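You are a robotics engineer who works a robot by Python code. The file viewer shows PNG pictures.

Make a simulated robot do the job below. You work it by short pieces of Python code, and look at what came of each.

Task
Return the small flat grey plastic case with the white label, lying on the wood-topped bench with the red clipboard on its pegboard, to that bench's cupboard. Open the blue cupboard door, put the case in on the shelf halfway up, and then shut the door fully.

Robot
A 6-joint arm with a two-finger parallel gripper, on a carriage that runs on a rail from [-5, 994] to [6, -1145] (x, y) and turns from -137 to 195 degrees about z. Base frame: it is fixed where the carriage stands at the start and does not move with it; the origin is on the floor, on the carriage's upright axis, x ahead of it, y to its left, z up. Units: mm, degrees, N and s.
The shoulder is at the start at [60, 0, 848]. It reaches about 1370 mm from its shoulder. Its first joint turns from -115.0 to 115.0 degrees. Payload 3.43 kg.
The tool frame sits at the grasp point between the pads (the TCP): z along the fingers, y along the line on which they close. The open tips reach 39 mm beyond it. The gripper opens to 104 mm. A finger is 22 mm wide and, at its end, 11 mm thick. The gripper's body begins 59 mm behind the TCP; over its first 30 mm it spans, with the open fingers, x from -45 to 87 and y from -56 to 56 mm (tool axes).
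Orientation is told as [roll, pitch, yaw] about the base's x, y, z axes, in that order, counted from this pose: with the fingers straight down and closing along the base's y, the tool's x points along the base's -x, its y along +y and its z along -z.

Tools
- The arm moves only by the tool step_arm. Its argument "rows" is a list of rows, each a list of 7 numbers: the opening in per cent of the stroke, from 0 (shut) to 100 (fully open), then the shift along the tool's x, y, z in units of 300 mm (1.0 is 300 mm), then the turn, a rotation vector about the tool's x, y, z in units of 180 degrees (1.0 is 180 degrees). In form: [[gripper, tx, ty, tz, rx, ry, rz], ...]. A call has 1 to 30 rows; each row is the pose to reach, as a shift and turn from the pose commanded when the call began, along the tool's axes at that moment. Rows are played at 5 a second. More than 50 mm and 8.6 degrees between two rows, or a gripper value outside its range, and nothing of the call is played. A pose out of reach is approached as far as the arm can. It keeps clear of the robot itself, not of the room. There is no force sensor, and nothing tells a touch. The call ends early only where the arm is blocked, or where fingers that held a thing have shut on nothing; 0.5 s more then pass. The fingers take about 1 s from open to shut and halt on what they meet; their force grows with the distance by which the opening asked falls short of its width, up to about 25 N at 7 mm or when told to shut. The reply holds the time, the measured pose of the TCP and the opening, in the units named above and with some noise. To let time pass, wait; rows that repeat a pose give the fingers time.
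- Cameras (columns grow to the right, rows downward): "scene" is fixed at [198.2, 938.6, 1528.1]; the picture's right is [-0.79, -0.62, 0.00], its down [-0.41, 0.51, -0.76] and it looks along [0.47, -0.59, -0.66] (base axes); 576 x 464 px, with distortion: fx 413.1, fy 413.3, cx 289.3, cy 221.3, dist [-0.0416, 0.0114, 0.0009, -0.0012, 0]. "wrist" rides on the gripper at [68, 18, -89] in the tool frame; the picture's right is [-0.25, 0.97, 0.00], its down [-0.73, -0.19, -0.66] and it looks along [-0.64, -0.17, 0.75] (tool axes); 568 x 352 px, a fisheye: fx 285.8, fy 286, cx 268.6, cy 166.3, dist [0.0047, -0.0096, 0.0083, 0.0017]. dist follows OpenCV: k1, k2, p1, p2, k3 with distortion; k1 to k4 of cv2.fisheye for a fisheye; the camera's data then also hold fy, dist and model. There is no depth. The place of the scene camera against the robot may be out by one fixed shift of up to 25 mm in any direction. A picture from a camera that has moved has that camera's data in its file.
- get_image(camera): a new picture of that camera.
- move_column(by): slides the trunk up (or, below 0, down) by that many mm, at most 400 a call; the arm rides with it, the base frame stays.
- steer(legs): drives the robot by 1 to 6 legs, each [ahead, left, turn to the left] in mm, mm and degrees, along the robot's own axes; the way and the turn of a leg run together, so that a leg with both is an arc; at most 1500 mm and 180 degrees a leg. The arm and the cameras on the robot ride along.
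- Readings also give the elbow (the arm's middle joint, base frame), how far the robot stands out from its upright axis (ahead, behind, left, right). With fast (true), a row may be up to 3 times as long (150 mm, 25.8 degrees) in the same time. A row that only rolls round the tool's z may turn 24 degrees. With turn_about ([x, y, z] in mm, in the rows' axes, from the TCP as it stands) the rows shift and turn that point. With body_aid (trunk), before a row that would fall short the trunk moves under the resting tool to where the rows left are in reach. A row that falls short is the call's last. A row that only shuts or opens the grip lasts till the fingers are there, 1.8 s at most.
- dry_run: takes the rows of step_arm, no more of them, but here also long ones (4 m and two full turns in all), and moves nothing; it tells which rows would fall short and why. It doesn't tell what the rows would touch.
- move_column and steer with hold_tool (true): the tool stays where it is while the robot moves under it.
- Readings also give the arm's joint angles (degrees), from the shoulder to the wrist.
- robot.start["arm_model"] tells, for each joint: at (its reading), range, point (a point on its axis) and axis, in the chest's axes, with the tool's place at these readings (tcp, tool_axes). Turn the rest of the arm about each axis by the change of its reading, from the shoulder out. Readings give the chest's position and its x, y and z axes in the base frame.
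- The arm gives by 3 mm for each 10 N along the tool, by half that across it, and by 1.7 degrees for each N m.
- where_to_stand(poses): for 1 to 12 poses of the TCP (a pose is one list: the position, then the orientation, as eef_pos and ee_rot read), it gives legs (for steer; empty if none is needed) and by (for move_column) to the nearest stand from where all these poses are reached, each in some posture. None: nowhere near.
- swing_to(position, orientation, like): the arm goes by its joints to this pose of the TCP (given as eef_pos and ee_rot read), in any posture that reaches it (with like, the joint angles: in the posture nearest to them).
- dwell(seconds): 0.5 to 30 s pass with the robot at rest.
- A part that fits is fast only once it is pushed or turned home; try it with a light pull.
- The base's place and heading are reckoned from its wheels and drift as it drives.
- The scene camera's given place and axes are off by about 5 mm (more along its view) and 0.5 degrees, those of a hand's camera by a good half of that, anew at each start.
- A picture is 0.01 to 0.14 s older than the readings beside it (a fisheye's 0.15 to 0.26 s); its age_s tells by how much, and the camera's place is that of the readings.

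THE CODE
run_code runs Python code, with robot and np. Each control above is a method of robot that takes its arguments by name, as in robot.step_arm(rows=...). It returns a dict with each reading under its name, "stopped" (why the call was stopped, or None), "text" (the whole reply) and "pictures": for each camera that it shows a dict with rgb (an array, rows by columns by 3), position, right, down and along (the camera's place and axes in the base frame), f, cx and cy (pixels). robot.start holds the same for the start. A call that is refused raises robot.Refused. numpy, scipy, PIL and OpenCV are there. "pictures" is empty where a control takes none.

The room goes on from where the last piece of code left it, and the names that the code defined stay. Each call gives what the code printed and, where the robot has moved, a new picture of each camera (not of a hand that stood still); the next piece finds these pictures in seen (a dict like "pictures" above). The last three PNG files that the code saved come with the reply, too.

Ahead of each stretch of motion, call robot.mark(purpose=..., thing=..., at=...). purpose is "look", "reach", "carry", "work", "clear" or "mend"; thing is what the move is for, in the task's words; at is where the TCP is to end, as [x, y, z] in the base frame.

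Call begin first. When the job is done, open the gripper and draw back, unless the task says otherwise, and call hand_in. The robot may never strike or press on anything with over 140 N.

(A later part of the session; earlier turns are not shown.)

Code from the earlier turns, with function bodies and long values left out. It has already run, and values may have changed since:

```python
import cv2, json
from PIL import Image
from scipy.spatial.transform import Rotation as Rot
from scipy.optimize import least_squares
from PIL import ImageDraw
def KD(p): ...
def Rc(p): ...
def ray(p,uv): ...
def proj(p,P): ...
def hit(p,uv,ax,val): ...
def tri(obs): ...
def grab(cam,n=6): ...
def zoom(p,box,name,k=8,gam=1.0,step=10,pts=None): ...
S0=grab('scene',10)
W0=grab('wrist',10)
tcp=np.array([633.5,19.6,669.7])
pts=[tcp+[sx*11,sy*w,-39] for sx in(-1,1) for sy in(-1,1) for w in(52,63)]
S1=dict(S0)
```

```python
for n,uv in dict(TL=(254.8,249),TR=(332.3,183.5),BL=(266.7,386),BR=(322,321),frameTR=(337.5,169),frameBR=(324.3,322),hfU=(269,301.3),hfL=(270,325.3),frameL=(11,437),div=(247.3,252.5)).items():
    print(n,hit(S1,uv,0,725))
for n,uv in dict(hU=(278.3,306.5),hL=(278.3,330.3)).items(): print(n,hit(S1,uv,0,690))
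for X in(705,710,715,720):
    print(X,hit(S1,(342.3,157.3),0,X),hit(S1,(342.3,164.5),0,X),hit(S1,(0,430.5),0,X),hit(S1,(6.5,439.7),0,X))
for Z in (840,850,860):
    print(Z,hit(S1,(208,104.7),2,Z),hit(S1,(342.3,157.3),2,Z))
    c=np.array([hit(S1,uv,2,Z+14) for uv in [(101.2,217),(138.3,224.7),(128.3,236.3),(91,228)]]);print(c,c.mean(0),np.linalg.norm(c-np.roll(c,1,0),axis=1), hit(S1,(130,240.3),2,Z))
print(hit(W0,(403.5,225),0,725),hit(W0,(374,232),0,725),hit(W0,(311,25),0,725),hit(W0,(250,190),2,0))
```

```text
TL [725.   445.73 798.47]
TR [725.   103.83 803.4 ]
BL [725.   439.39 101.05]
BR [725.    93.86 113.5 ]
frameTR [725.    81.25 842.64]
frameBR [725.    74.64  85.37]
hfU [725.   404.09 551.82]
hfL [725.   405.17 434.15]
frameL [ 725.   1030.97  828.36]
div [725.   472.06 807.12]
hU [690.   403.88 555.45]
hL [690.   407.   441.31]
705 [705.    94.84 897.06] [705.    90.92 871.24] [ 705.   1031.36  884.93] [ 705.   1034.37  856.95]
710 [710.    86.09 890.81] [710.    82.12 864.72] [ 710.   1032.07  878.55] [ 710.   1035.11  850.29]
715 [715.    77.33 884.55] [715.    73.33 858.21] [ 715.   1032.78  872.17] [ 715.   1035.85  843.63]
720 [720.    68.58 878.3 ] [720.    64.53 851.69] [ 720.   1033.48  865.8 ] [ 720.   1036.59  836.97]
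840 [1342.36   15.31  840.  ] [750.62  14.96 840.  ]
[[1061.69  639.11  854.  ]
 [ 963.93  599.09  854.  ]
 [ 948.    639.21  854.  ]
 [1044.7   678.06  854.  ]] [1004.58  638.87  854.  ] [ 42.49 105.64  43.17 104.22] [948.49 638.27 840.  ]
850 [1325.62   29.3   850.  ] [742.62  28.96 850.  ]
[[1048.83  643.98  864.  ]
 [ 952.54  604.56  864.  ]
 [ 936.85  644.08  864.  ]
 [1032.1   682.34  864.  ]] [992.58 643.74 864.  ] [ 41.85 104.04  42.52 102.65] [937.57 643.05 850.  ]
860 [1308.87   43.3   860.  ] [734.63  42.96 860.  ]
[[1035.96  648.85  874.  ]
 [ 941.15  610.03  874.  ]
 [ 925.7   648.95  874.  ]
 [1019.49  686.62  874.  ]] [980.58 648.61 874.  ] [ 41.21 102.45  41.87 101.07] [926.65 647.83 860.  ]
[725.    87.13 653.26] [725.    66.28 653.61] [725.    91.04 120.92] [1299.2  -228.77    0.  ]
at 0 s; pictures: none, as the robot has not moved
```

```python
AM=robot.start['arm_model']; Q0=np.array(AM['at']); RNG=np.array(AM['range']); PT=np.array(AM['point']); AX=np.array(AM['axis'])
JI=[0,1,3,4,5,6]
def fk(q,chest):
    R=np.eye(3); t=np.zeros(3); P={}
    for i in JI:
        P[i]=R@PT[i]+t+chest
        Ri=Rot.from_rotvec(AX[i]/np.linalg.norm(AX[i])*np.radians(q[i]-Q0[i])).as_matrix()
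        t=R@(PT[i]-Ri@PT[i])+t; R=R@Ri
    return R@np.array(AM['tcp'])+t+chest, R@np.array(AM['tool_axes']).T, P
R0=np.diag([-1.,1,-1])
def Rrpy(rpy): return Rot.from_euler('xyz',rpy,degrees=True).as_matrix()@R0
def rpyR(R): return Rot.from_matrix(R@R0).as_euler('xyz',degrees=True)
def Rty(tilt,yaw): return Rrpy([0,-tilt,yaw])
def ik(p,R,chest,q0):
    def f(x):
        q=np.zeros(7);q[JI]=x; a,b,_=fk(q,chest)
        return np.r_[a-p,300*Rot.from_matrix(b@R.T).as_rotvec()]
    r=least_squares(f,np.array(q0)[JI],method='lm'); q=np.zeros(7);q[JI]=r.x
    return q,np.linalg.norm(r.fun)
print(Rty(45,0))
H=np.array([725,90,0.])
def rz(a): return Rot.from_euler('z',a,degrees=True).as_matrix()
def show(name,p,R,chest,q):
    q,e=ik(np.array(p,float),R,chest,q); _,_,P=fk(q,chest)
    m=min(min(q[i]-RNG[i,0],RNG[i,1]-q[i]) for i in JI)
    print(f'  {name:10s}',np.round(q[JI]).astype(int),'marg',round(m),'err',round(e,1),'elb',np.round(P[3]).astype(int),'fa',np.round(P[4]).astype(int),'wr',np.round(P[5]).astype(int)); return q
for cy,cz,tilt in[(700,848,55),(700,650,55),(700,550,60),(800,650,55),(800,848,55),(600,650,45)]:
    chest=np.array([-4,cy,cz]); print(cy,cz,tilt); q=np.array([30,50,0,130,30,-60,0.])
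    for th,ph in[(0,-10),(22,5),(45,20),(68,38),(90,55)]:
        p=H+rz(th)@(np.array([685,405,495])-H)
        q=show(f'door{th}',p,Rty(tilt,ph),chest,q)
    show('case',[950,655,912],Rty(38,22),chest,[0,50,0,100,30,-20,0])
    show('shelf',[850,270,490],Rty(38,-15),chest,[30,50,0,100,30,-20,0])
```

```text
[[-0.71  0.    0.71]
 [ 0.    1.    0.  ]
 [-0.71  0.   -0.71]]
700 848 55
  door0      [ 30  68 134 -17 -76  -8] marg 13 err 0.0 elb [ 625  370 1062] fa [614 376 908] wr [512 436 618]
  door22     [ 46  70 139 -41 -75 -22] marg 8 err 0.0 elb [ 518  225 1045] fa [498 246 894] wr [395 352 618]
  door45     [ 62  68 133 -69 -60 -24] marg 14 err 0.0 elb [ 364  120 1065] fa [360 127 911] wr [309 224 618]
  door68     [  71   67  116 -107  -54   -3] marg 31 err 0.0 elb [ 272   85 1080] fa [285  48 930] wr [279  63 618]
  door90     [  72   69   95 -134  -65   14] marg 30 err 0.0 elb [ 257   69 1048] fa [283 -12 919] wr [309 -94 618]
  case       [   7   35  103 -115  -19   92] marg 44 err 0.0 elb [ 485  648 1388] fa [ 617  631 1311] wr [ 828  606 1081]
  shelf      [ 31  65 105 -21 -28   6] marg 42 err 0.0 elb [ 609  372 1102] fa [672 334 966] wr [722 304 659]
700 650 55
  door0      [ 30  48 140 -19 -62  -3] marg 7 err 0.0 elb [ 524  428 1080] fa [548 415 928] wr [512 436 618]
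  door22     [ 46  48 145 -45 -64 -11] marg 2 err 0.0 elb [ 436  310 1077] fa [444 301 923] wr [395 352 618]
  door45     [ 62  48 138 -78 -56  -7] marg 9 err 0.0 elb [ 310  222 1080] fa [324 195 929] wr [309 224 618]
  door68     [  71   49  121 -114  -58   11] marg 26 err 0.0 elb [ 239  177 1064] fa [263 111 927] wr [279  63 618]
  door90     [  72   55   99 -137  -73   21] marg 27 err 0.0 elb [ 235  138 1011] fa [268  37 899] wr [309 -94 618]
  case       [  7  26  91  33  33 -52] marg 44 err 0.0 elb [ 400  658 1249] fa [ 551  639 1223] wr [ 828  606 1081]
  shelf      [ 31  49 108 -35 -17  21] marg 39 err 0.0 elb [ 532  417 1065] fa [618 366 947] wr [722 304 659]
700 550 60
  door0      [ 30  38 141 -21 -59   0] marg 6 err 0.0 elb [ 457  464 1062] fa [499 439 915] wr [502 437 602]
  door22     [ 47  38 146 -50 -62  -3] marg 1 err 0.0 elb [ 373  363 1064] fa [398 337 914] wr [385 351 602]
  door45     [ 63  39 138 -85 -60   3] marg 9 err 0.0 elb [ 268  283 1059] fa [292 235 915] wr [299 221 602]
  door68     [  71   42  121 -117  -67   17] marg 26 err 0.0 elb [ 215  227 1028] fa [242 144 901] wr [272  57 602]
  door90     [  73   49   98 -136  -82   25] marg 28 err 0.0 elb [219 172 965] fa [254  59 866] wr [ 303 -102  602]
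  case       [  7  24  82  26  43 -43] marg 42 err 0.0 elb [ 376  661 1162] fa [ 529  642 1166] wr [ 828  606 1081]
  shelf      [ 31  42 107 -58 -11  46] marg 40 err 0.0 elb [ 485  446 1029] fa [584 386 927] wr [722 304 659]
800 650 55
  door0      [ 39  48 133 -28 -56   0] marg 14 err 0.0 elb [ 480  461 1079] fa [515 433 931] wr [512 436 618]
  door22     [ 53  48 136 -56 -57  -3] marg 11 err 0.0 elb [ 383  368 1080] fa [406 338 930] wr [395 352 618]
  door45     [ 66  48 127 -89 -55   5] marg 20 err 0.0 elb [ 276  299 1073] fa [299 246 930] wr [309 224 618]
  door68     [  73   52  108 -122  -64   20] marg 39 err 0.0 elb [ 222  251 1036] fa [249 162 913] wr [279  63 618]
  door90     [  74   60   84 -140  -81   28] marg 24 err 0.0 elb [224 205 960] fa [259  85 869] wr [309 -94 618]
  case       [ 14  28  88  36  38 -60] marg 46 err 0.0 elb [ 406  712 1240] fa [ 555  674 1217] wr [ 828  606 1081]
  shelf      [ 37  52 100 -61 -15  43] marg 47 err 0.0 elb [ 514  460 1041] fa [603 393 934] wr [722 304 659]
800 848 55
  door0      [ 39  67 127 -25 -68  -7] marg 20 err 0.0 elb [ 566  392 1075] fa [573 387 921] wr [512 436 618]
  door22     [ 53  67 130 -50 -65 -16] marg 17 err 0.0 elb [ 451  278 1071] fa [451 277 917] wr [395 352 618]
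  door45     [ 66  67 122 -80 -56 -10] marg 25 err 0.0 elb [ 318  203 1080] fa [328 182 927] wr [309 224 618]
  door68     [  73   68  104 -116  -58    9] marg 39 err 0.0 elb [ 246  172 1066] fa [266 107 927] wr [279  63 618]
  door90     [  74   73   79 -139  -75   22] marg 25 err 0.0 elb [ 240  152 1004] fa [270  46 895] wr [309 -94 618]
  case       [ 14  36 100  62  24 -90] marg 47 err 0.0 elb [ 485  692 1379] fa [ 617  659 1306] wr [ 828  606 1081]
  shelf      [ 37  66  97 -36 -23  16] marg 50 err 0.0 elb [ 577  412 1085] fa [648 360 958] wr [722 304 659]
600 650 45
  door0      [ 19  45 142  -8 -52  -1] marg 5 err 0.0 elb [ 544  428 1109] fa [571 419 957] wr [536 431 647]
  door22     [ 34  45 151 -32 -58 -12] marg -4 err 0.0 elb [ 490  306 1101] fa [492 304 947] wr [419 354 647]
  door45     [ 53  45 148 -62 -50 -17] marg -1 err 0.0 elb [ 369  183 1105] fa [375 174 951] wr [331 233 647]
  door68     [  65   45  134 -104  -45    2] marg 13 err 0.0 elb [ 275  128 1106] fa [296  83 959] wr [298  78 647]
  door90     [  68   48  115 -134  -56   17] marg 30 err 0.0 elb [ 257   92 1073] fa [290  10 946] wr [323 -74 647]
  case       [  0  26  92  27  29 -42] marg 44 err 0.0 elb [ 398  602 1251] fa [ 550  604 1225] wr [ 828  606 1081]
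  shelf      [ 24  48 114 -16 -20   8] marg 33 err 0.0 elb [ 550  381 1081] fa [633 344 956] wr [722 304 659]
at 0 s; pictures: none, as the robot has not moved
```

```python
robot.mark(purpose="reach",thing="blue cupboard door's handle",at=[673,410,507])
r=robot.steer(legs=[[0,790,0]],hold_tool=True); print(r['text'])
if r['stopped'] is None and abs(r['robot x, y, heading'][1]-790)<40 and r['eef_pos'][0]<645:
    r=robot.move_column(by=-160); print(r['text'])
```

```text
t: 2.9
eef_pos: [632.8, 16.3, 669.0]
ee_rot: [0.0, 0.0, -0.1]
opening: 103.9
joint angles: [9.8, 41.2, 0.0, 133.0, 0.1, 5.9, -9.9]
elbow: [542.6, 30.0, 1337.6]
trunk travel left (down, up): [-463.0, 527.0]
robot x, y, heading: [-2.7, 115.0, -0.1]
stands out: [691.0, 264.0, 1110.0, 1491.0]
chest position: [-0.7, 113.7, 847.8]
chest axes: [[1.0, 0.0, 0.0], [0.0, 1.0, 0.0], [0.0, 0.0, 1.0]]
cut short: leg 1
at 3 s; pictures: scene, wrist
```

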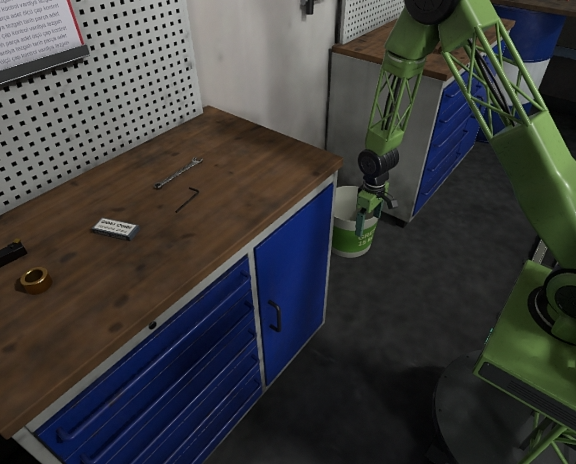

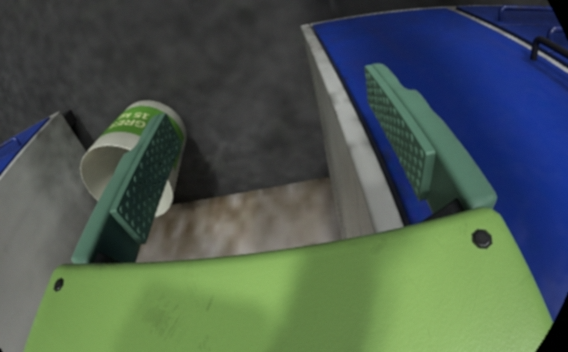

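```python
print({k:v for k,v in r.items() if k not in('pictures','text')})
for poses in ([[950,1500,950,0,-45,20]],[[633,16,669,0,0,0]],[[673,410,507,0,-55,-15],[470,280,507,0,-55,30],[410,65,507,0,-55,70],[940,650,912,0,-47,22],[830,280,490,0,-47,0]]):
    try: print(robot.where_to_stand(poses=poses)['text'])
    except Exception as e: print(e)
print([x for x in dir(robot) if not x.startswith('_')])
```

```text
{'stopped': None, 't': 2.9, 'eef_pos': [632.8, 16.3, 669.0], 'ee_rot': [0.0, 0.0, -0.1], 'opening': 103.9, 'joint angles': [9.8, 41.2, 0.0, 133.0, 0.1, 5.9, -9.9], 'elbow': [542.6, 30.0, 1337.6], 'trunk travel left (down, up)': [-463.0, 527.0], 'robot x, y, heading': [-2.7, 115.0, -0.1], 'stands out': [691.0, 264.0, 1110.0, 1491.0], 'chest position': [-0.7, 113.7, 847.8], 'chest axes': [[1.0, 0.0, 0.0], [0.0, 1.0, 0.0], [0.0, 0.0, 1.0]], 'cut short': 'leg 1'}
legs: [[-4.2, 829.9, 0.0], [0.0, 0.0, 15.0]]
by: 300.0
legs: []
by: 0.0
legs: [[0.0, 0.0, 30.0]]
by: 300.0
['Refused', 'start']
at 3 s; pictures: scene, wrist
```

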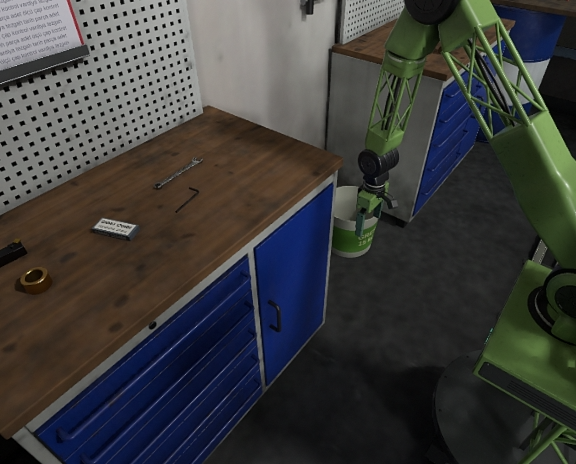

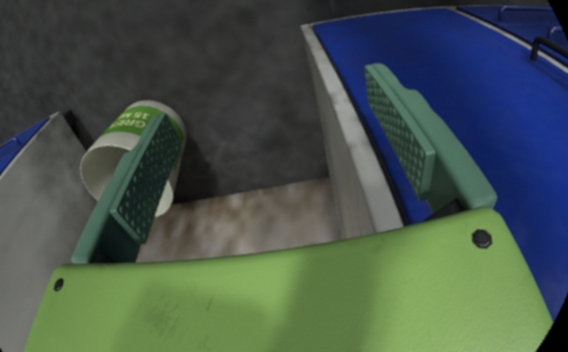

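```python
for cy,cz,tilt in[(820,690,50),(850,690,50),(850,690,55)]:
    chest=np.array([-4,cy,cz]); print(cy,cz,tilt); q=np.array([30,50,0,130,0,5,0.])
    show('hold',[633,16,669-848+cz],Rty(0,0),chest,q)
    q=np.array([30,50,0,130,-30,-50,0.])
    g=np.array([673,410,507.]);R=Rty(tilt,-15)
    q=show('pre',g-80*R[:,2],R,chest,q)
    for th in[0,15,30,45,65,85]:
        p=H+rz(th)@(g-H)
        q=show(f'door{th}',p,Rty(tilt,th-15),chest,q)
    R=Rty(tilt,70); q=show('back',p-50*R[:,2],R,chest,q)
    q=show('up',[400,0,880],R,chest,q)
    show('case',[925,645,912],Rty(47,22),chest,[0,50,0,100,-90,-20,60])
    show('shelf',[830,280,490],Rty(47,-10),chest,[30,50,0,100,-30,-20,0])
```

```text
820 690 50
  hold       [ 54  59  73   0  48 -54] marg 58 err 0.0 elb [ 416  318 1001] fa [498 204 936] wr [633  16 726]
  pre        [ 41  44 139 -25 -53  -2] marg 8 err 0.0 elb [ 438  483 1158] fa [ 467  458 1009] wr [455 468 696]
  door0      [ 39  49 132 -23 -51  -1] marg 15 err 0.0 elb [ 487  474 1106] fa [520 448 958] wr [514 453 645]
  door15     [ 49  49 134 -47 -52  -3] marg 13 err 0.0 elb [ 415  401 1107] fa [439 372 957] wr [428 386 645]
  door30     [ 60  49 130 -75 -50   1] marg 17 err 0.0 elb [ 336  342 1104] fa [360 301 958] wr [361 299 645]
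  door45     [  67   51  121 -104  -52   11] marg 26 err 0.0 elb [ 275  302 1093] fa [302 240 954] wr [320 197 645]
  door65     [  72   55  103 -134  -64   21] marg 30 err 0.0 elb [ 239  260 1052] fa [270 166 934] wr [307  52 645]
  door85     [  72   62   80 -152  -83   23] marg 12 err 0.0 elb [247 220 975] fa [286  98 889] wr [345 -88 645]
  back       [  74   62   74 -153  -88   24] marg 11 err 0.0 elb [233 215 975] fa [271  85 902] wr [ 332 -124  677]
  up         [  74   50   55 -150 -115   39] marg 0 err 0.0 elb [ 215  283 1096] fa [ 258  135 1101] wr [ 344 -154 1018]
  case       [  18   27   98 -117  -32   91] marg 45 err 0.0 elb [ 395  711 1283] fa [ 535  665 1237] wr [ 780  586 1058]
  shelf      [ 40  55 103 -47 -30  21] marg 44 err 0.0 elb [ 512  442 1047] fa [587 380 927] wr [676 307 636]
850 690 50
  hold       [ 55  61  68   0  51 -55] marg 57 err 0.0 elb [413 334 980] fa [495 216 923] wr [633  16 726]
  pre        [ 44  44 137 -28 -50   0] marg 10 err 0.0 elb [ 425  497 1157] fa [ 457  466 1009] wr [455 468 696]
  door0      [ 41  49 130 -26 -49   0] marg 17 err 0.0 elb [ 474  487 1104] fa [511 455 958] wr [514 453 645]
  door15     [ 51  49 131 -51 -50  -1] marg 16 err 0.0 elb [ 402  418 1105] fa [430 383 958] wr [428 386 645]
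  door30     [ 61  50 127 -79 -49   4] marg 20 err 0.0 elb [ 325  364 1101] fa [352 315 957] wr [361 299 645]
  door45     [  68   51  117 -107  -53   14] marg 30 err 0.0 elb [ 268  325 1086] fa [296 255 951] wr [320 197 645]
  door65     [  73   56   99 -135  -66   23] marg 29 err 0.0 elb [ 235  281 1040] fa [267 181 927] wr [307  52 645]
  door85     [  73   64   74 -152  -86   24] marg 12 err 0.0 elb [244 240 955] fa [284 112 877] wr [345 -88 645]
  back       [  74   64   68 -153  -92   26] marg 11 err 0.0 elb [231 234 951] fa [269  99 887] wr [ 332 -124  677]
  up         [  74   54   47 -149 -119   41] marg -4 err 0.0 elb [ 217  288 1060] fa [ 259  141 1077] wr [ 344 -154 1018]
  case       [  20   28   96 -118  -34   91] marg 46 err 0.0 elb [ 398  726 1278] fa [ 536  675 1234] wr [ 780  586 1058]
  shelf      [ 41  56 101 -52 -29  25] marg 46 err 0.0 elb [ 505  457 1039] fa [581 390 923] wr [676 307 636]
850 690 55
  hold       [ 55  61  68   0  51 -55] marg 57 err 0.0 elb [413 334 980] fa [495 216 923] wr [633  16 726]
  pre        [ 45  46 139 -28 -59  -2] marg 8 err 0.0 elb [ 432  481 1138] fa [457 456 988] wr [440 472 676]
  door0      [ 41  51 131 -26 -56  -1] marg 16 err 0.0 elb [ 478  477 1091] fa [510 450 943] wr [503 455 630]
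  door15     [ 52  51 132 -51 -57  -3] marg 15 err 0.0 elb [ 401  405 1092] fa [425 374 943] wr [416 386 630]
  door30     [ 62  51 127 -78 -55   2] marg 20 err 0.0 elb [ 321  351 1088] fa [345 305 943] wr [350 296 630]
  door45     [  69   52  117 -106  -57   12] marg 30 err 0.0 elb [ 263  313 1074] fa [289 245 938] wr [310 192 630]
  door65     [  73   57   98 -133  -71   22] marg 31 err 0.0 elb [ 231  272 1026] fa [261 171 913] wr [300  44 630]
  door85     [  73   65   72 -151  -91   24] marg 13 err 0.0 elb [242 232 938] fa [281 104 860] wr [342 -99 630]
  back       [  75   66   66 -151  -97   26] marg 13 err 0.0 elb [228 224 929] fa [266  88 866] wr [ 328 -138  659]
  up         [  74   55   46 -145 -123   43] marg -8 err 0.0 elb [ 216  278 1045] fa [ 257  131 1063] wr [ 340 -165 1003]
  case       [  20   28   96 -118  -34   91] marg 46 err 0.0 elb [ 398  726 1278] fa [ 536  675 1234] wr [ 780  586 1058]
  shelf      [ 41  56 101 -52 -29  25] marg 46 err 0.0 elb [ 505  457 1039] fa [581 390 923] wr [676 307 636]
at 3 s; pictures: none, as the robot has not moved
```

```python
r=robot.steer(legs=[[-3.5,695,0]],hold_tool=True); print(r['text'])
if r['stopped'] is None and abs(r['robot x, y, heading'][1]-810)<50 and r['eef_pos'][0]<645:
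    r=robot.move_column(by=-150); print(r['text'])
```

```text
t: 4.0
eef_pos: [632.6, 16.1, 669.0]
ee_rot: [0.0, 0.0, -0.1]
opening: 103.9
joint angles: [11.3, 41.2, 0.0, 132.6, 0.0, 6.1, -11.3]
elbow: [543.1, 33.7, 1335.3]
trunk travel left (down, up): [-463.0, 527.0]
robot x, y, heading: [-3.2, 132.3, -0.1]
stands out: [692.0, 264.0, 1095.0, 1506.0]
chest position: [-1.2, 130.4, 848.8]
chest axes: [[1.0, 0.0001, 0.0], [-0.0001, 1.0, 0.0], [0.0, 0.0, 1.0]]
cut short: leg 1
at 4 s; pictures: scene, wrist
```

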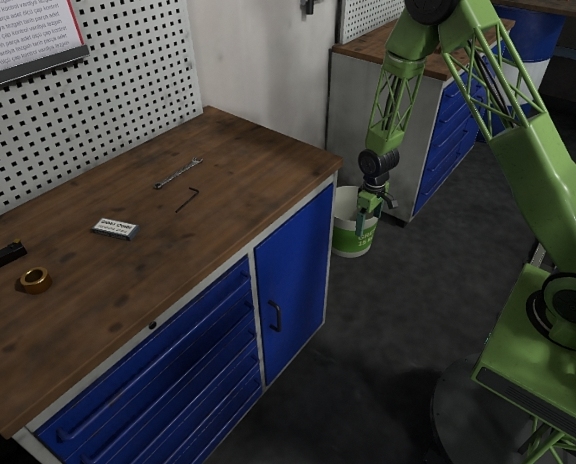

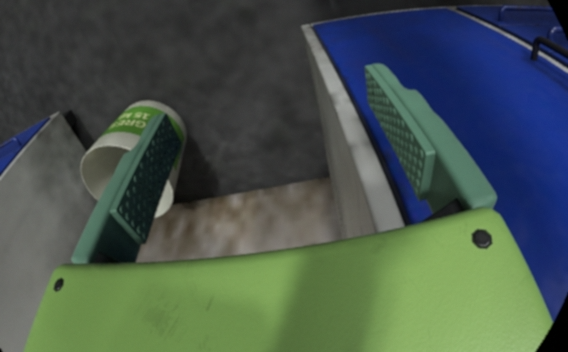

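```python
r=robot.steer(legs=[[-3.5,690,-26]]); print(r['text'])
```

```text
t: 7.9
eef_pos: [511.6, 399.2, 668.2]
ee_rot: [0.0, 0.0, -26.5]
opening: 103.9
joint angles: [11.2, 41.2, 0.0, 132.7, 0.0, 6.1, -11.2]
elbow: [437.2, 456.1, 1333.5]
trunk travel left (down, up): [-463.0, 527.0]
robot x, y, heading: [-3.1, 782.6, -26.7]
stands out: [1093.0, 319.0, 455.0, 1988.0]
chest position: [-4.9, 782.5, 848.8]
chest axes: [[0.8952, -0.4456, -0.0002], [0.4456, 0.8952, 0.0], [0.0001, -0.0001, 1.0]]
cut short: leg 1
at 8 s; pictures: scene, wrist
```

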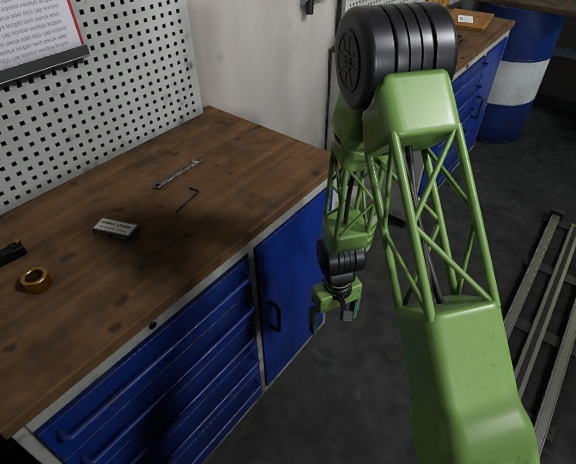

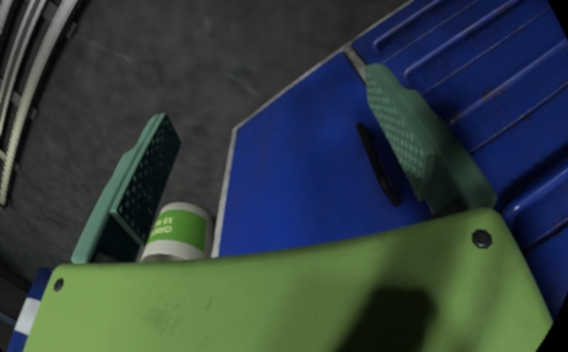

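```python
SA=grab('scene',8); WA=grab('wrist',8); rA=r
r=robot.move_column(by=-140); print(r['text'])
SB=grab('scene',8); WB=grab('wrist',8); rB=r
zoom(WA,(200,20,450,270),'a.png',6,0.6)
zoom(WB,(180,0,450,270),'b.png',6,0.6)
zoom(SA,(290,260,380,345),'c.png',12,0.7,5)
```

```text
t: 10.2
eef_pos: [511.7, 398.4, 530.2]
ee_rot: [0.0, 0.0, -26.5]
opening: 103.9
joint angles: [11.2, 41.2, 0.0, 132.6, -0.1, 6.2, -11.1]
elbow: [437.0, 456.5, 1198.2]
trunk travel left (down, up): [-323.0, 667.0]
robot x, y, heading: [-3.1, 782.9, -26.7]
stands out: [1093.0, 319.0, 455.0, 1988.0]
chest position: [-5.3, 782.2, 707.6]
chest axes: [[0.8952, -0.4456, 0.0], [0.4456, 0.8952, 0.0], [0.0, 0.0, 1.0]]
at 10 s; pictures: scene, wrist, a.png, b.png, c.png
```

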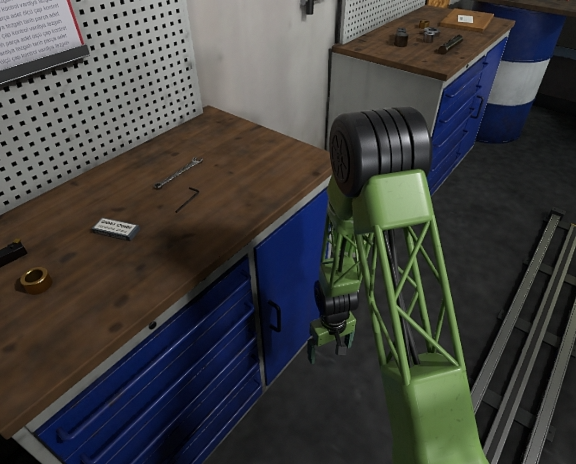

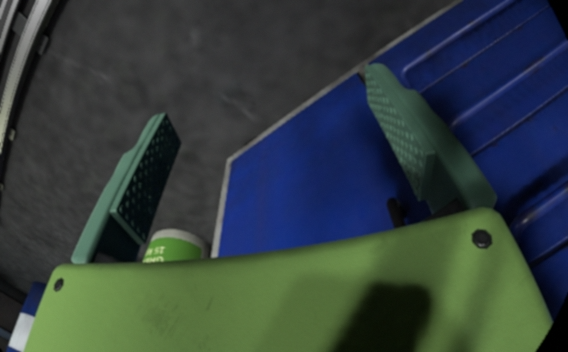

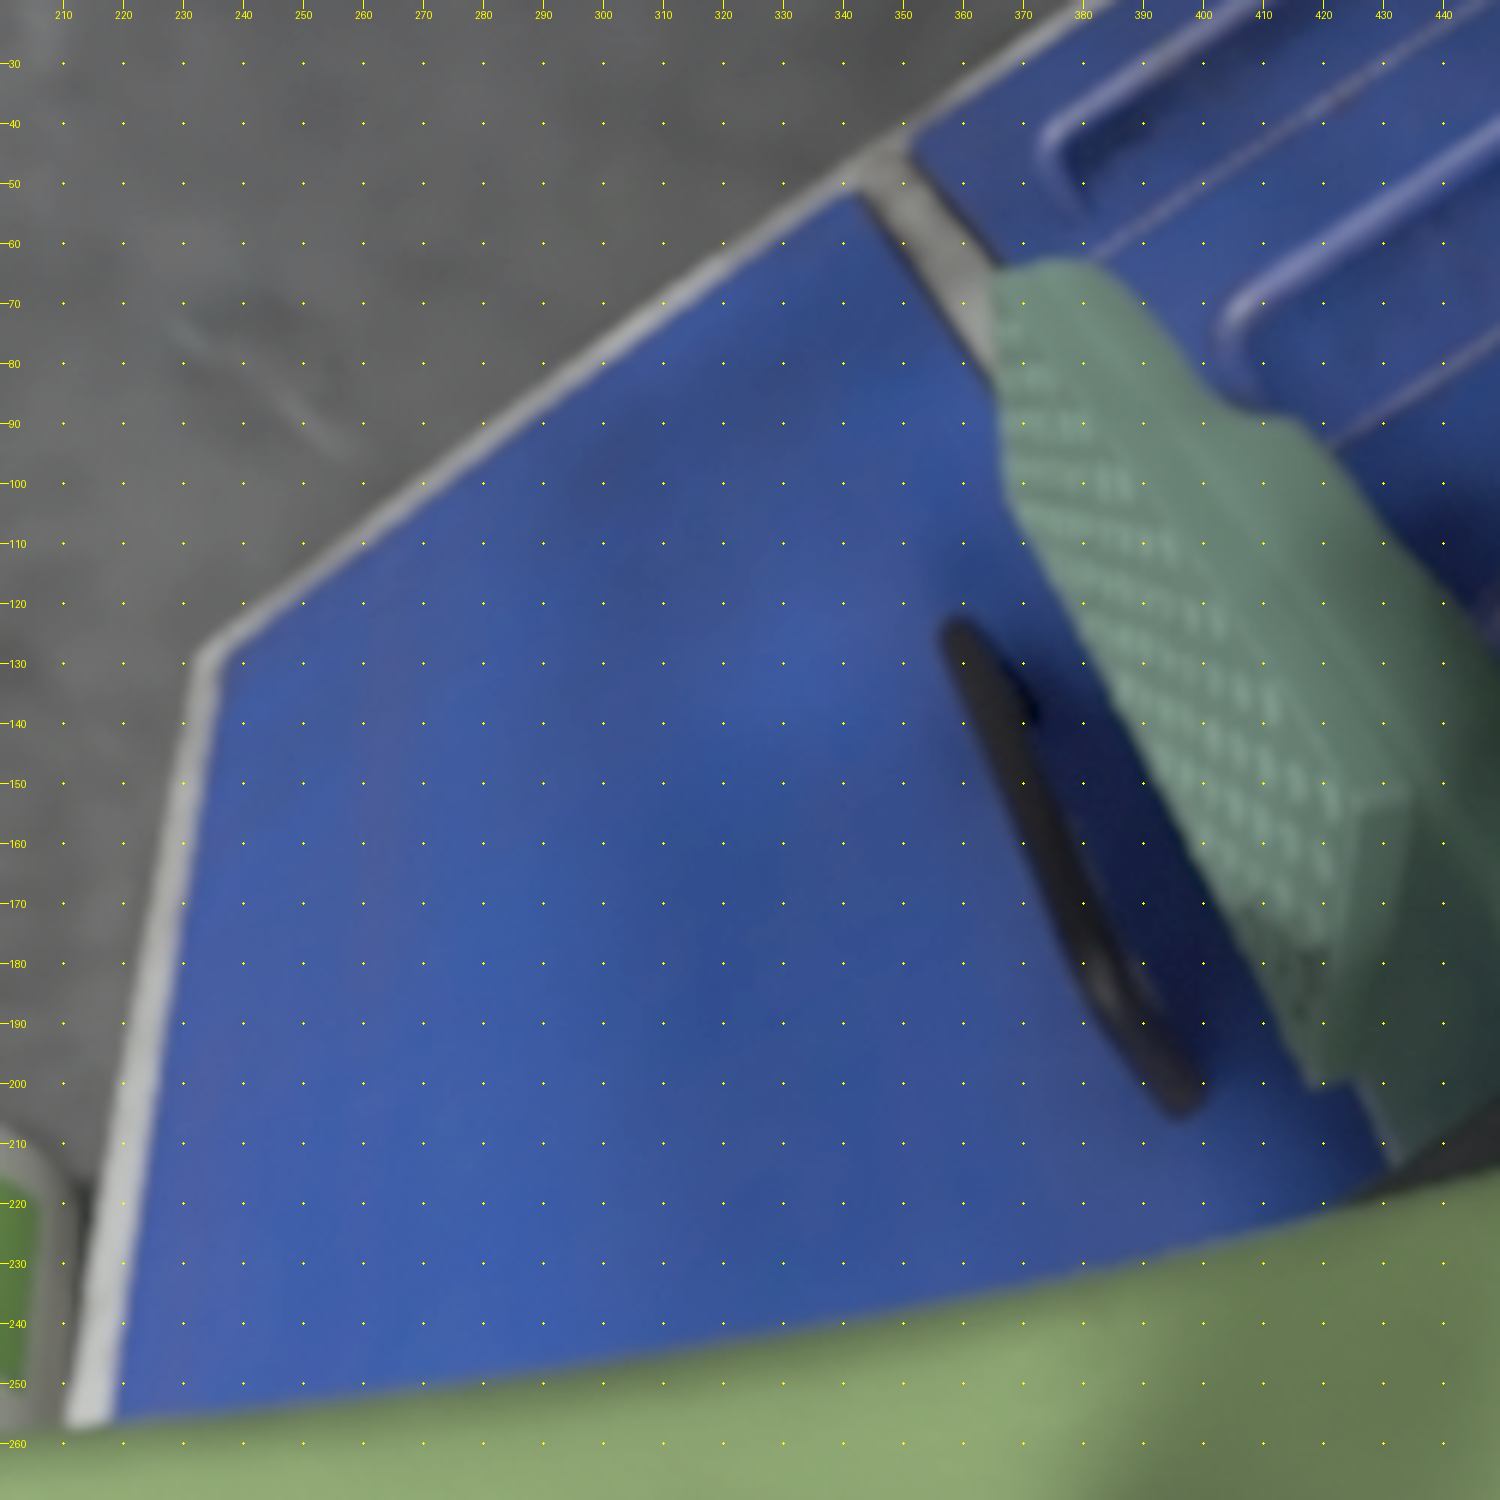

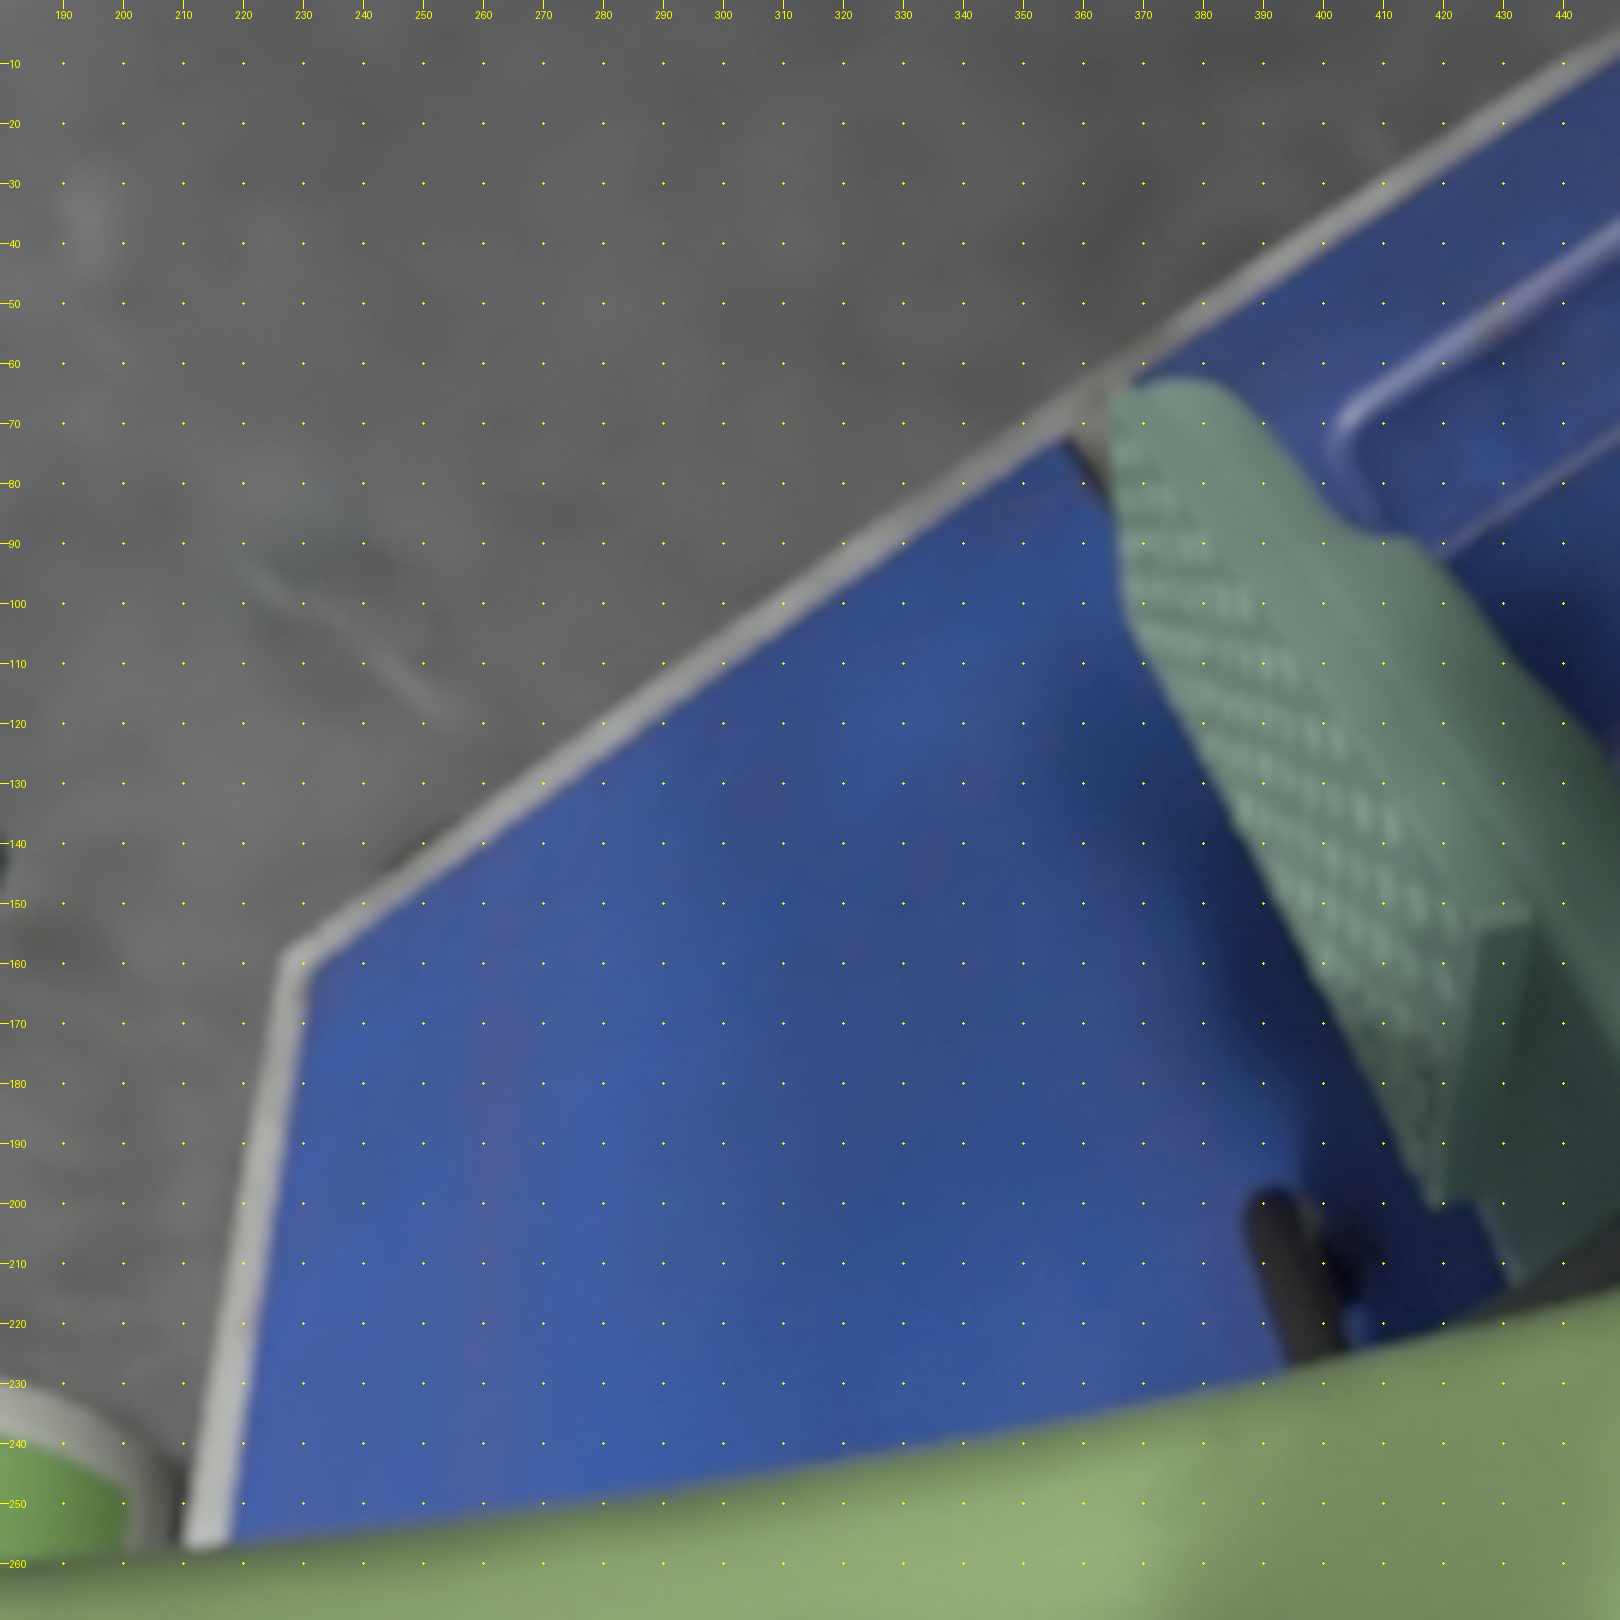

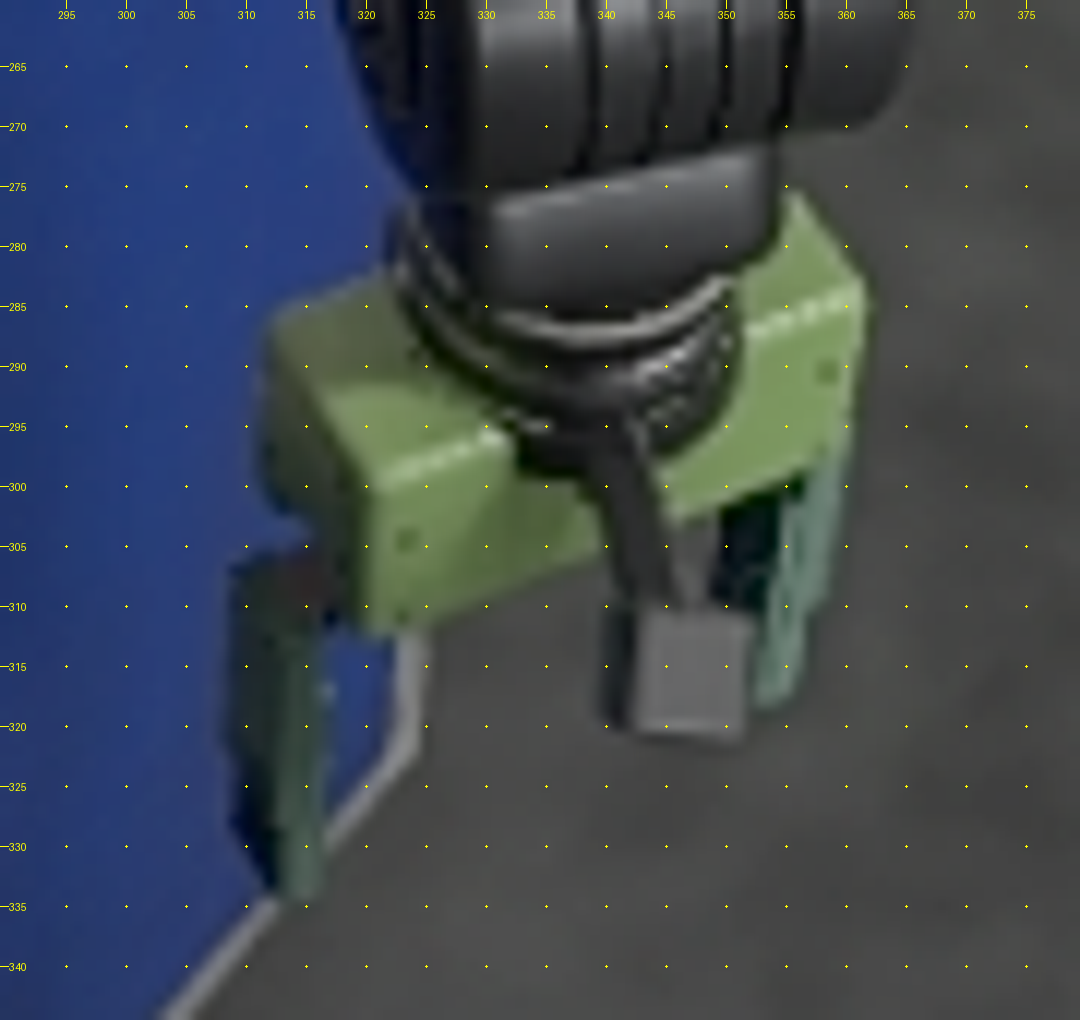

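```python
def pose(r): return np.array(r['eef_pos'],float),Rrpy(r['ee_rot'])
PR=dict(sx=(0,15),sy=(0,15),sz=(0,15),sa=(0,.5),sb=(0,.5),sc=(0,.5),wx=(0,2.5),wy=(0,2.5),wz=(0,3),wa=(0,.3),wb=(0,.3),wc=(0,.3),ox=(0,3),oy=(0,8),oa=(0,.4),
 X0=(725,50),Y0=(90,50),psi=(.3,1),dw=(350,50),zb=(105,50),zt=(800,50),hy=(315,50),h1=(438,50),h2=(552,50),hs=(35,15),fy=(-22,10),fz=(80,30),fx=(0,3),top=(875,50),ox2=(-10,15),oy2=(-30,30),th=(28,10),dep=(560,100),pw=(10.5,1),len=(940,100))
def corr(p,v):
    q=dict(p); M=Rc(p)
    if p['model']=='fisheye':
        q['position']=p['position']+M@[v['wx'],v['wy'],v['wz']]; M=M@Rot.from_rotvec(np.radians([v['wa'],v['wb'],v['wc']])).as_matrix()
        if p is W0:
            q['position']=old(q['position'],v); M=rz(v['oa'])@M
    else:
        q['position']=p['position']+np.array([v['sx'],v['sy'],v['sz']]); M=M@Rot.from_rotvec(np.radians([v['sa'],v['sb'],v['sc']])).as_matrix()
    q['right'],q['down'],q['along']=M.T; return q
def old(P,v): return rz(v['oa'])@P+[v['ox'],v['oy'],0]
def B(v,x,y,z): return np.array([v['X0'],v['Y0'],0])+rz(v['psi'])@np.array([x,y,z],float)
def T(r,x): p,R=pose(r); return p+R@np.array(x,float)
fFC=lambda v:B(v,v['fx'],v['fy'],v['fz']); fBR=lambda v:B(v,0,0,v['zb']); fBL=lambda v:B(v,0,v['dw'],v['zb'])
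fTR=lambda v:B(v,0,0,v['zt']); fTL=lambda v:B(v,0,v['dw'],v['zt'])
fH1=lambda v:B(v,0,v['hy'],v['h1']); fH2=lambda v:B(v,0,v['hy'],v['h2'])
fK1=lambda v:B(v,-v['hs'],v['hy'],v['h1']); fK2=lambda v:B(v,-v['hs'],v['hy'],v['h2'])
fFT=lambda v:B(v,v['fx'],v['fy'],800)
r0=robot.start
OBS=[(S0,(324.3,322),fFC,.7),(W0,(299.5,24.3),fFC,.7),(WA,(231.7,128.3),fFC,.7),(WB,(226,158),fFC,.7),
(S0,(322.3,321.3),fBR,1.5),(W0,(312,25),fBR,1),(WA,(237,130.5),fBR,1),(WB,(231.5,162),fBR,1),
(S0,(266.7,386),fBL,.7),(W0,(444.5,7.5),fBL,1.5),(WA,(341,51.5),fBL,.7),(WB,(356,73.5),fBL,.7),
(S0,(254.8,249),fTL,.7),(S0,(332.5,183.5),fTR,1),
(S0,(270,325.3),fH1,.7),(W0,(532.7,57.5),fH1,1),(S0,(269,301.3),fH2,.7),(WA,(396,201.5),fH2,1),
(S0,(342.3,157.3),lambda v:B(v,v['ox2'],v['oy2'],v['top']),.7),(S0,(342.3,164.5),lambda v:B(v,v['ox2'],v['oy2'],v['top']-v['th']),.7),
(S0,(208,104.5),lambda v:B(v,v['dep'],v['oy2'],v['top']),.7),(S0,(6.5,440),lambda v:B(v,v['ox2'],v['len'],v['top']-v['th']),.7),
(WA,(364.3,65.3),lambda v:T(rA,[v['pw'],52,39]),1.5),(WA,(367,102.5),lambda v:T(rA,[-v['pw'],52,39]),1.5),(WA,(165,112),lambda v:T(rA,[v['pw'],-52,39]),1.5),(WA,(181.5,140.5),lambda v:T(rA,[-v['pw'],-52,39]),1.5),
(S0,(356.3,235.7),lambda v:old(T(r0,[0,61,39]),v),.7),(S0,(374.8,217),lambda v:old(T(r0,[0,-52,39]),v),.7),
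(SA,(314.5,334.3),lambda v:T(rA,[11,57,39]),.7),(SA,(354,318),lambda v:T(rA,[11,-57,39]),.7)]
LIN=[(S0,(278.4,318),fK1,fK2,.5),(W0,(556,46),fK1,fK2,.7),(WA,(365.5,140),fK1,fK2,.7),(WA,(377.5,170),fK1,fK2,.7),(WB,(397,220),fK1,fK2,.7),
(W0,(406.5,225),fBR,fTR,1),(W0,(374,232),fFC,fFT,1),(WA,(210.5,255),fFC,fFT,.7),(WB,(210.3,255),fFC,fFT,.7),(S0,(337.4,170),fFC,fFT,.5),
(S0,(10,422.3),lambda v:B(v,v['ox2']+1,0,v['top']-1),lambda v:B(v,v['ox2']+1,900,v['top']-1),.7),(S0,(230,247),lambda v:B(v,v['ox2']+1,0,v['top']-1),lambda v:B(v,v['ox2']+1,900,v['top']-1),.7)]
def solve(verbose=True):
    global V
    ks=list(PR)
    def f(x):
        v=dict(zip(ks,x)); e=[]; cc={}
        def C(p):
            if id(p) not in cc: cc[id(p)]=corr(p,v)
            return cc[id(p)]
        for p,uv,fn,sg in OBS: e+=list((proj(C(p),fn(v))[0]-uv)/sg)
        for p,uv,f1,f2,sg in LIN:
            o,d=ray(C(p),uv); n=np.cross(f1(v)-o,f2(v)-o); e.append(d@n/np.linalg.norm(n)*p['f']/sg)
        return np.r_[e,[(v[k]-PR[k][0])/PR[k][1] for k in ks]]
    s=least_squares(f,[PR[k][0] for k in ks],x_scale=[PR[k][1] for k in ks],loss='soft_l1',f_scale=2)
    sd=np.sqrt(np.diag(np.linalg.inv(s.jac.T@s.jac))); V=dict(zip(ks,s.x))
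    if verbose:
        print(', '.join(f'{k}={a:.1f}±{b:.1f}' for k,a,b in zip(ks,s.x,sd))); print(np.round(s.fun[:-len(ks)],1))
solve(); print(fK1(V),fK2(V))
```

```text
sx=7.9±4.6, sy=15.9±6.1, sz=-7.1±8.3, sa=-0.2±0.2, sb=-0.3±0.2, sc=0.2±0.2, wx=1.8±0.6, wy=-0.1±0.6, wz=1.2±1.1, wa=0.1±0.2, wb=-0.2±0.2, wc=-0.2±0.2, ox=0.7±1.9, oy=2.7±4.5, oa=-0.3±0.3, X0=730.6±2.8, Y0=90.6±3.4, psi=0.5±0.3, dw=348.2±3.3, zb=101.3±5.7, zt=795.4±3.0, hy=315.0±2.8, h1=435.1±3.4, h2=554.1±2.5, hs=37.9±1.5, fy=-23.6±1.0, fz=67.8±6.0, fx=0.4±1.3, top=877.4±13.7, ox2=-9.3±10.6, oy2=-30.0±18.7, th=27.5±2.1, dep=551.4±23.1, pw=10.4±0.4, len=943.9±8.7
[ 0.5  0.6  0.3  0.1 -0.1 -0.3  1.1  0.6 -0.3  0.1 -0.9  0.1 -0.9 -0.6
  0.2  0.2  0.5 -0.8  1.  -0.5 -0.6 -0.1  0.8 -0.7  0.8 -0.   0.2 -0.
 -0.8 -0.2 -0.6  0.7 -1.6 -0.1 -0.3  0.   0.7 -0.8 -0.3  0.3 -0.3  0.8
 -0.2 -0.2 -0.2  0.1  0.1 -0.3  0.5 -0.3 -0.2  0.7  0.2 -0.5 -0.5  0.1
  0.3  0.4 -0.5  0.4  0.  -0.  -1.2 -0.5  1.4  0.3 -0.1 -1.1  0.9 -0.5
  0.5 -0.3]
[689.96 405.28 435.05] [689.96 405.28 554.14]
at 10 s; pictures: none, as the robot has not moved
```

```python
from scipy.spatial.transform import Slerp
from scipy.interpolate import CubicSpline, PchipInterpolator
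LAST=rB; CMD=list(pose(rB)); GRIP=100.
def chestOf(r):
    a=np.array(r['chest axes']); return np.array(r['chest position'],float), np.degrees(np.arctan2(a[0,1],a[0,0]))
def qworld(r):
    q=np.array(r['joint angles'],float); q[0]-=chestOf(r)[1]; return q
def mkrows(path):
    p0,Rr=CMD
    return [[float(g)]+list(map(float,Rr.T@(p-p0)/300))+list(map(float,Rot.from_matrix(Rr.T@R).as_rotvec()/np.pi)) for p,R,g in path]
def steps(path):
    pp=[CMD]+[x[:2] for x in path]
    return max(np.linalg.norm(a[0]-b[0]) for a,b in zip(pp,pp[1:])), max(np.degrees(Rot.from_matrix(a[1].T@b[1]).magnitude()) for a,b in zip(pp,pp[1:]))
def check(path,every=2):
    c,_=chestOf(LAST); q=qworld(LAST); print('rows',len(path),'max step',steps(path))
    for i,(p,R,g) in enumerate(path):
        if i%every==0 or i==len(path)-1: q=show(str(np.round(p).astype(int)),p,R,c,q)
        else: q,_=ik(p,R,c,q)
    if len(path)<=30: print(robot.dry_run(rows=mkrows(path))['text'])
def play(path):
    global LAST,CMD,GRIP
    r=robot.step_arm(rows=mkrows(path)); LAST=r; CMD=[np.array(path[-1][0]),path[-1][1]]; GRIP=path[-1][2]
    p,R=pose(r)
    print({k:v for k,v in r.items() if k not in('pictures','text','stands out','chest axes','trunk travel left (down, up)','robot x, y, heading')})
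    print('  dev base',p-CMD[0],'tool',CMD[1].T@(p-CMD[0]),'rot',np.degrees(Rot.from_matrix(CMD[1].T@R).as_rotvec()))
    return r
def ease(n):
    if n<=2: return np.arange(1,n+1)/n
    w=np.ones(n); w[0]=w[-1]=.45
    if n>5: w[1]=w[-2]=.85
    return np.cumsum(w)/w.sum()
def line(p1,R1,g1=None,n=None,v=35,w=7,start=None):
    p0,Ra,g0=start if start is not None else (CMD[0],CMD[1],GRIP); p1=np.array(p1,float); g1=g0 if g1 is None else g1
    rv=Rot.from_matrix(Ra.T@R1).as_rotvec()
    if n is None: n=int(np.ceil(max(np.linalg.norm(p1-p0)/v,np.degrees(np.linalg.norm(rv))/w)+1.2))
    return [(p0+(p1-p0)*s,Ra@Rot.from_rotvec(rv*s).as_matrix(),g0+(g1-g0)*s) for s in ease(n)]
BAR=np.array([690,405.3,495.]); TILT=52; RG=Rty(TILT,-10); G=BAR-20*RG[:,2]
PRE=G-50*rz(-10)[:,0]+[0,0,6]
c,_=chestOf(LAST); qa=qworld(LAST); print(fk(qa,c)[0],CMD[0])
qb=show('pre',PRE,RG,c,[40,50,0,130,-25,-50,0])
off=CMD[0]-fk(qa,c)[0]
path=[]
for s in ease(9):
    p,R,_=fk(qa+(qb-qa)*s,c); path.append((CMD[0]+(PRE-CMD[0])*s,R,100-55*s))
check(path,1)
```

```text
[517.92 424.58 529.38] [511.7 398.4 530.2]
  pre        [ 40  51 140 -26 -61  -6] marg 7 err 0.0 elb [ 489  421 1106] fa [503 409 953] wr [459 446 645]
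rows 9 max step (np.float64(15.294783457394695), np.float64(7.4562408862050376))
  [518 399 529] [ 40  41 132   0   4 -15] marg 15 err 0.0 elb [ 433  470 1195] fa [ 482  430 1054] wr [510 407 743]
  [531 402 527] [ 39  41 134  -8  -4  -7] marg 13 err 0.0 elb [ 438  474 1194] fa [ 484  437 1051] wr [505 420 739]
  [546 404 525] [ 38  42 135  -9 -13  -9] marg 12 err 0.0 elb [ 444  475 1189] fa [ 486  442 1044] wr [497 433 732]
  [561 406 523] [ 38  43 137 -12 -22  -8] marg 10 err 0.0 elb [ 451  472 1182] fa [ 488  443 1035] wr [489 442 722]
  [576 409 521] [ 38  44 138 -15 -31  -8] marg 9 err 0.0 elb [ 459  465 1170] fa [ 491  440 1021] wr [480 448 709]
  [591 411 518] [ 38  46 139 -18 -40  -7] marg 8 err 0.0 elb [ 468  454 1155] fa [ 494  433 1004] wr [472 450 693]
  [606 414 516] [ 39  48 140 -22 -50  -7] marg 7 err 0.0 elb [ 477  441 1136] fa [497 424 984] wr [465 450 674]
  [619 416 514] [ 39  50 140 -25 -57  -6] marg 7 err 0.0 elb [ 485  428 1117] fa [501 414 964] wr [460 448 656]
  [625 417 513] [ 40  51 140 -26 -61  -6] marg 7 err 0.0 elb [ 489  421 1106] fa [503 409 953] wr [459 446 645]
every row is in reach
at 10 s; pictures: scene, wrist
```

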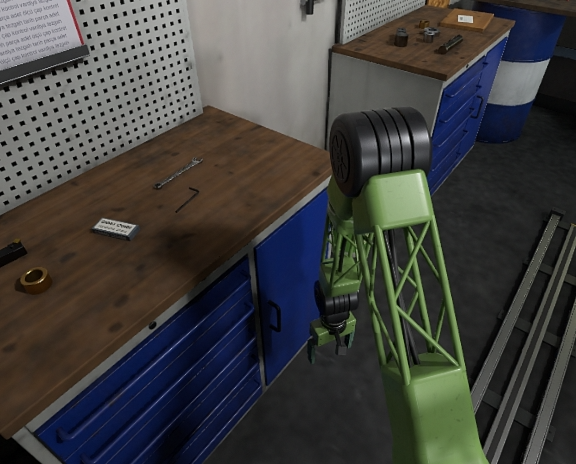

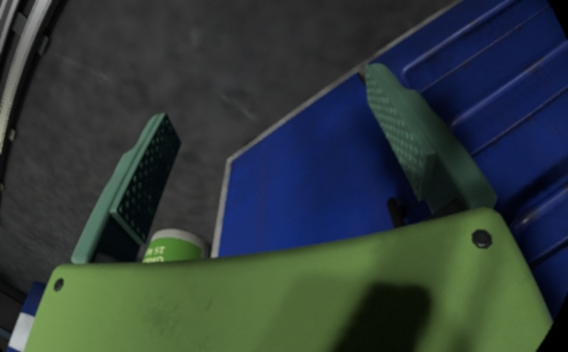

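```python
def chestOf(r):
    a=np.array(r['chest axes']); h=np.degrees(np.arctan2(a[0,1],a[0,0])); return np.array(r['chest position'],float)+rz(h)@[60,0,0]-[60,0,0], h
c,_=chestOf(LAST); qa=qworld(LAST); print(fk(qa,c)[0],CMD[0])
qb=show('pre',PRE,RG,c,[40,50,0,130,-25,-50,0])
path=[]
for s in ease(9):
    p,R,_=fk(qa+(qb-qa)*s,c); path.append((CMD[0]+(PRE-CMD[0])*s,R,100-55*s))
print(steps(path))
r=play(path)
WC=grab('wrist'); SC=grab('scene'); rC=r
zoom(WC,(130,0,450,270),'a.png',5,0.6,10,proj(corr(WC,V),[fK1(V),fK2(V),fH1(V),fH2(V),BAR,fTL(V)]))
```

```text
[511.64 397.85 529.38] [511.7 398.4 530.2]
  pre        [ 37  51 141 -24 -63  -6] marg 6 err 0.0 elb [ 501  415 1105] fa [512 406 951] wr [459 446 645]
(np.float64(15.294783457394695), np.float64(7.434438326781593))
{'stopped': None, 't': 12.5, 'eef_pos': [626.3, 417.9, 512.2], 'ee_rot': [-0.1, -52.1, -10.0], 'opening': 46.8, 'joint angles': [10.6, 51.3, 0.0, 141.3, -23.5, -63.5, -6.4], 'elbow': [501.5, 417.0, 1103.5], "joints allow a turn about the tool's z of": [170.0, -160.0], 'chest position': [-5.2, 782.2, 707.6]}
  dev base [ 1.06  1.18 -1.11] tool [0.36 1.35 1.35] rot [ 0.1 -0.1  0. ]
at 12 s; pictures: scene, wrist, a.png
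```

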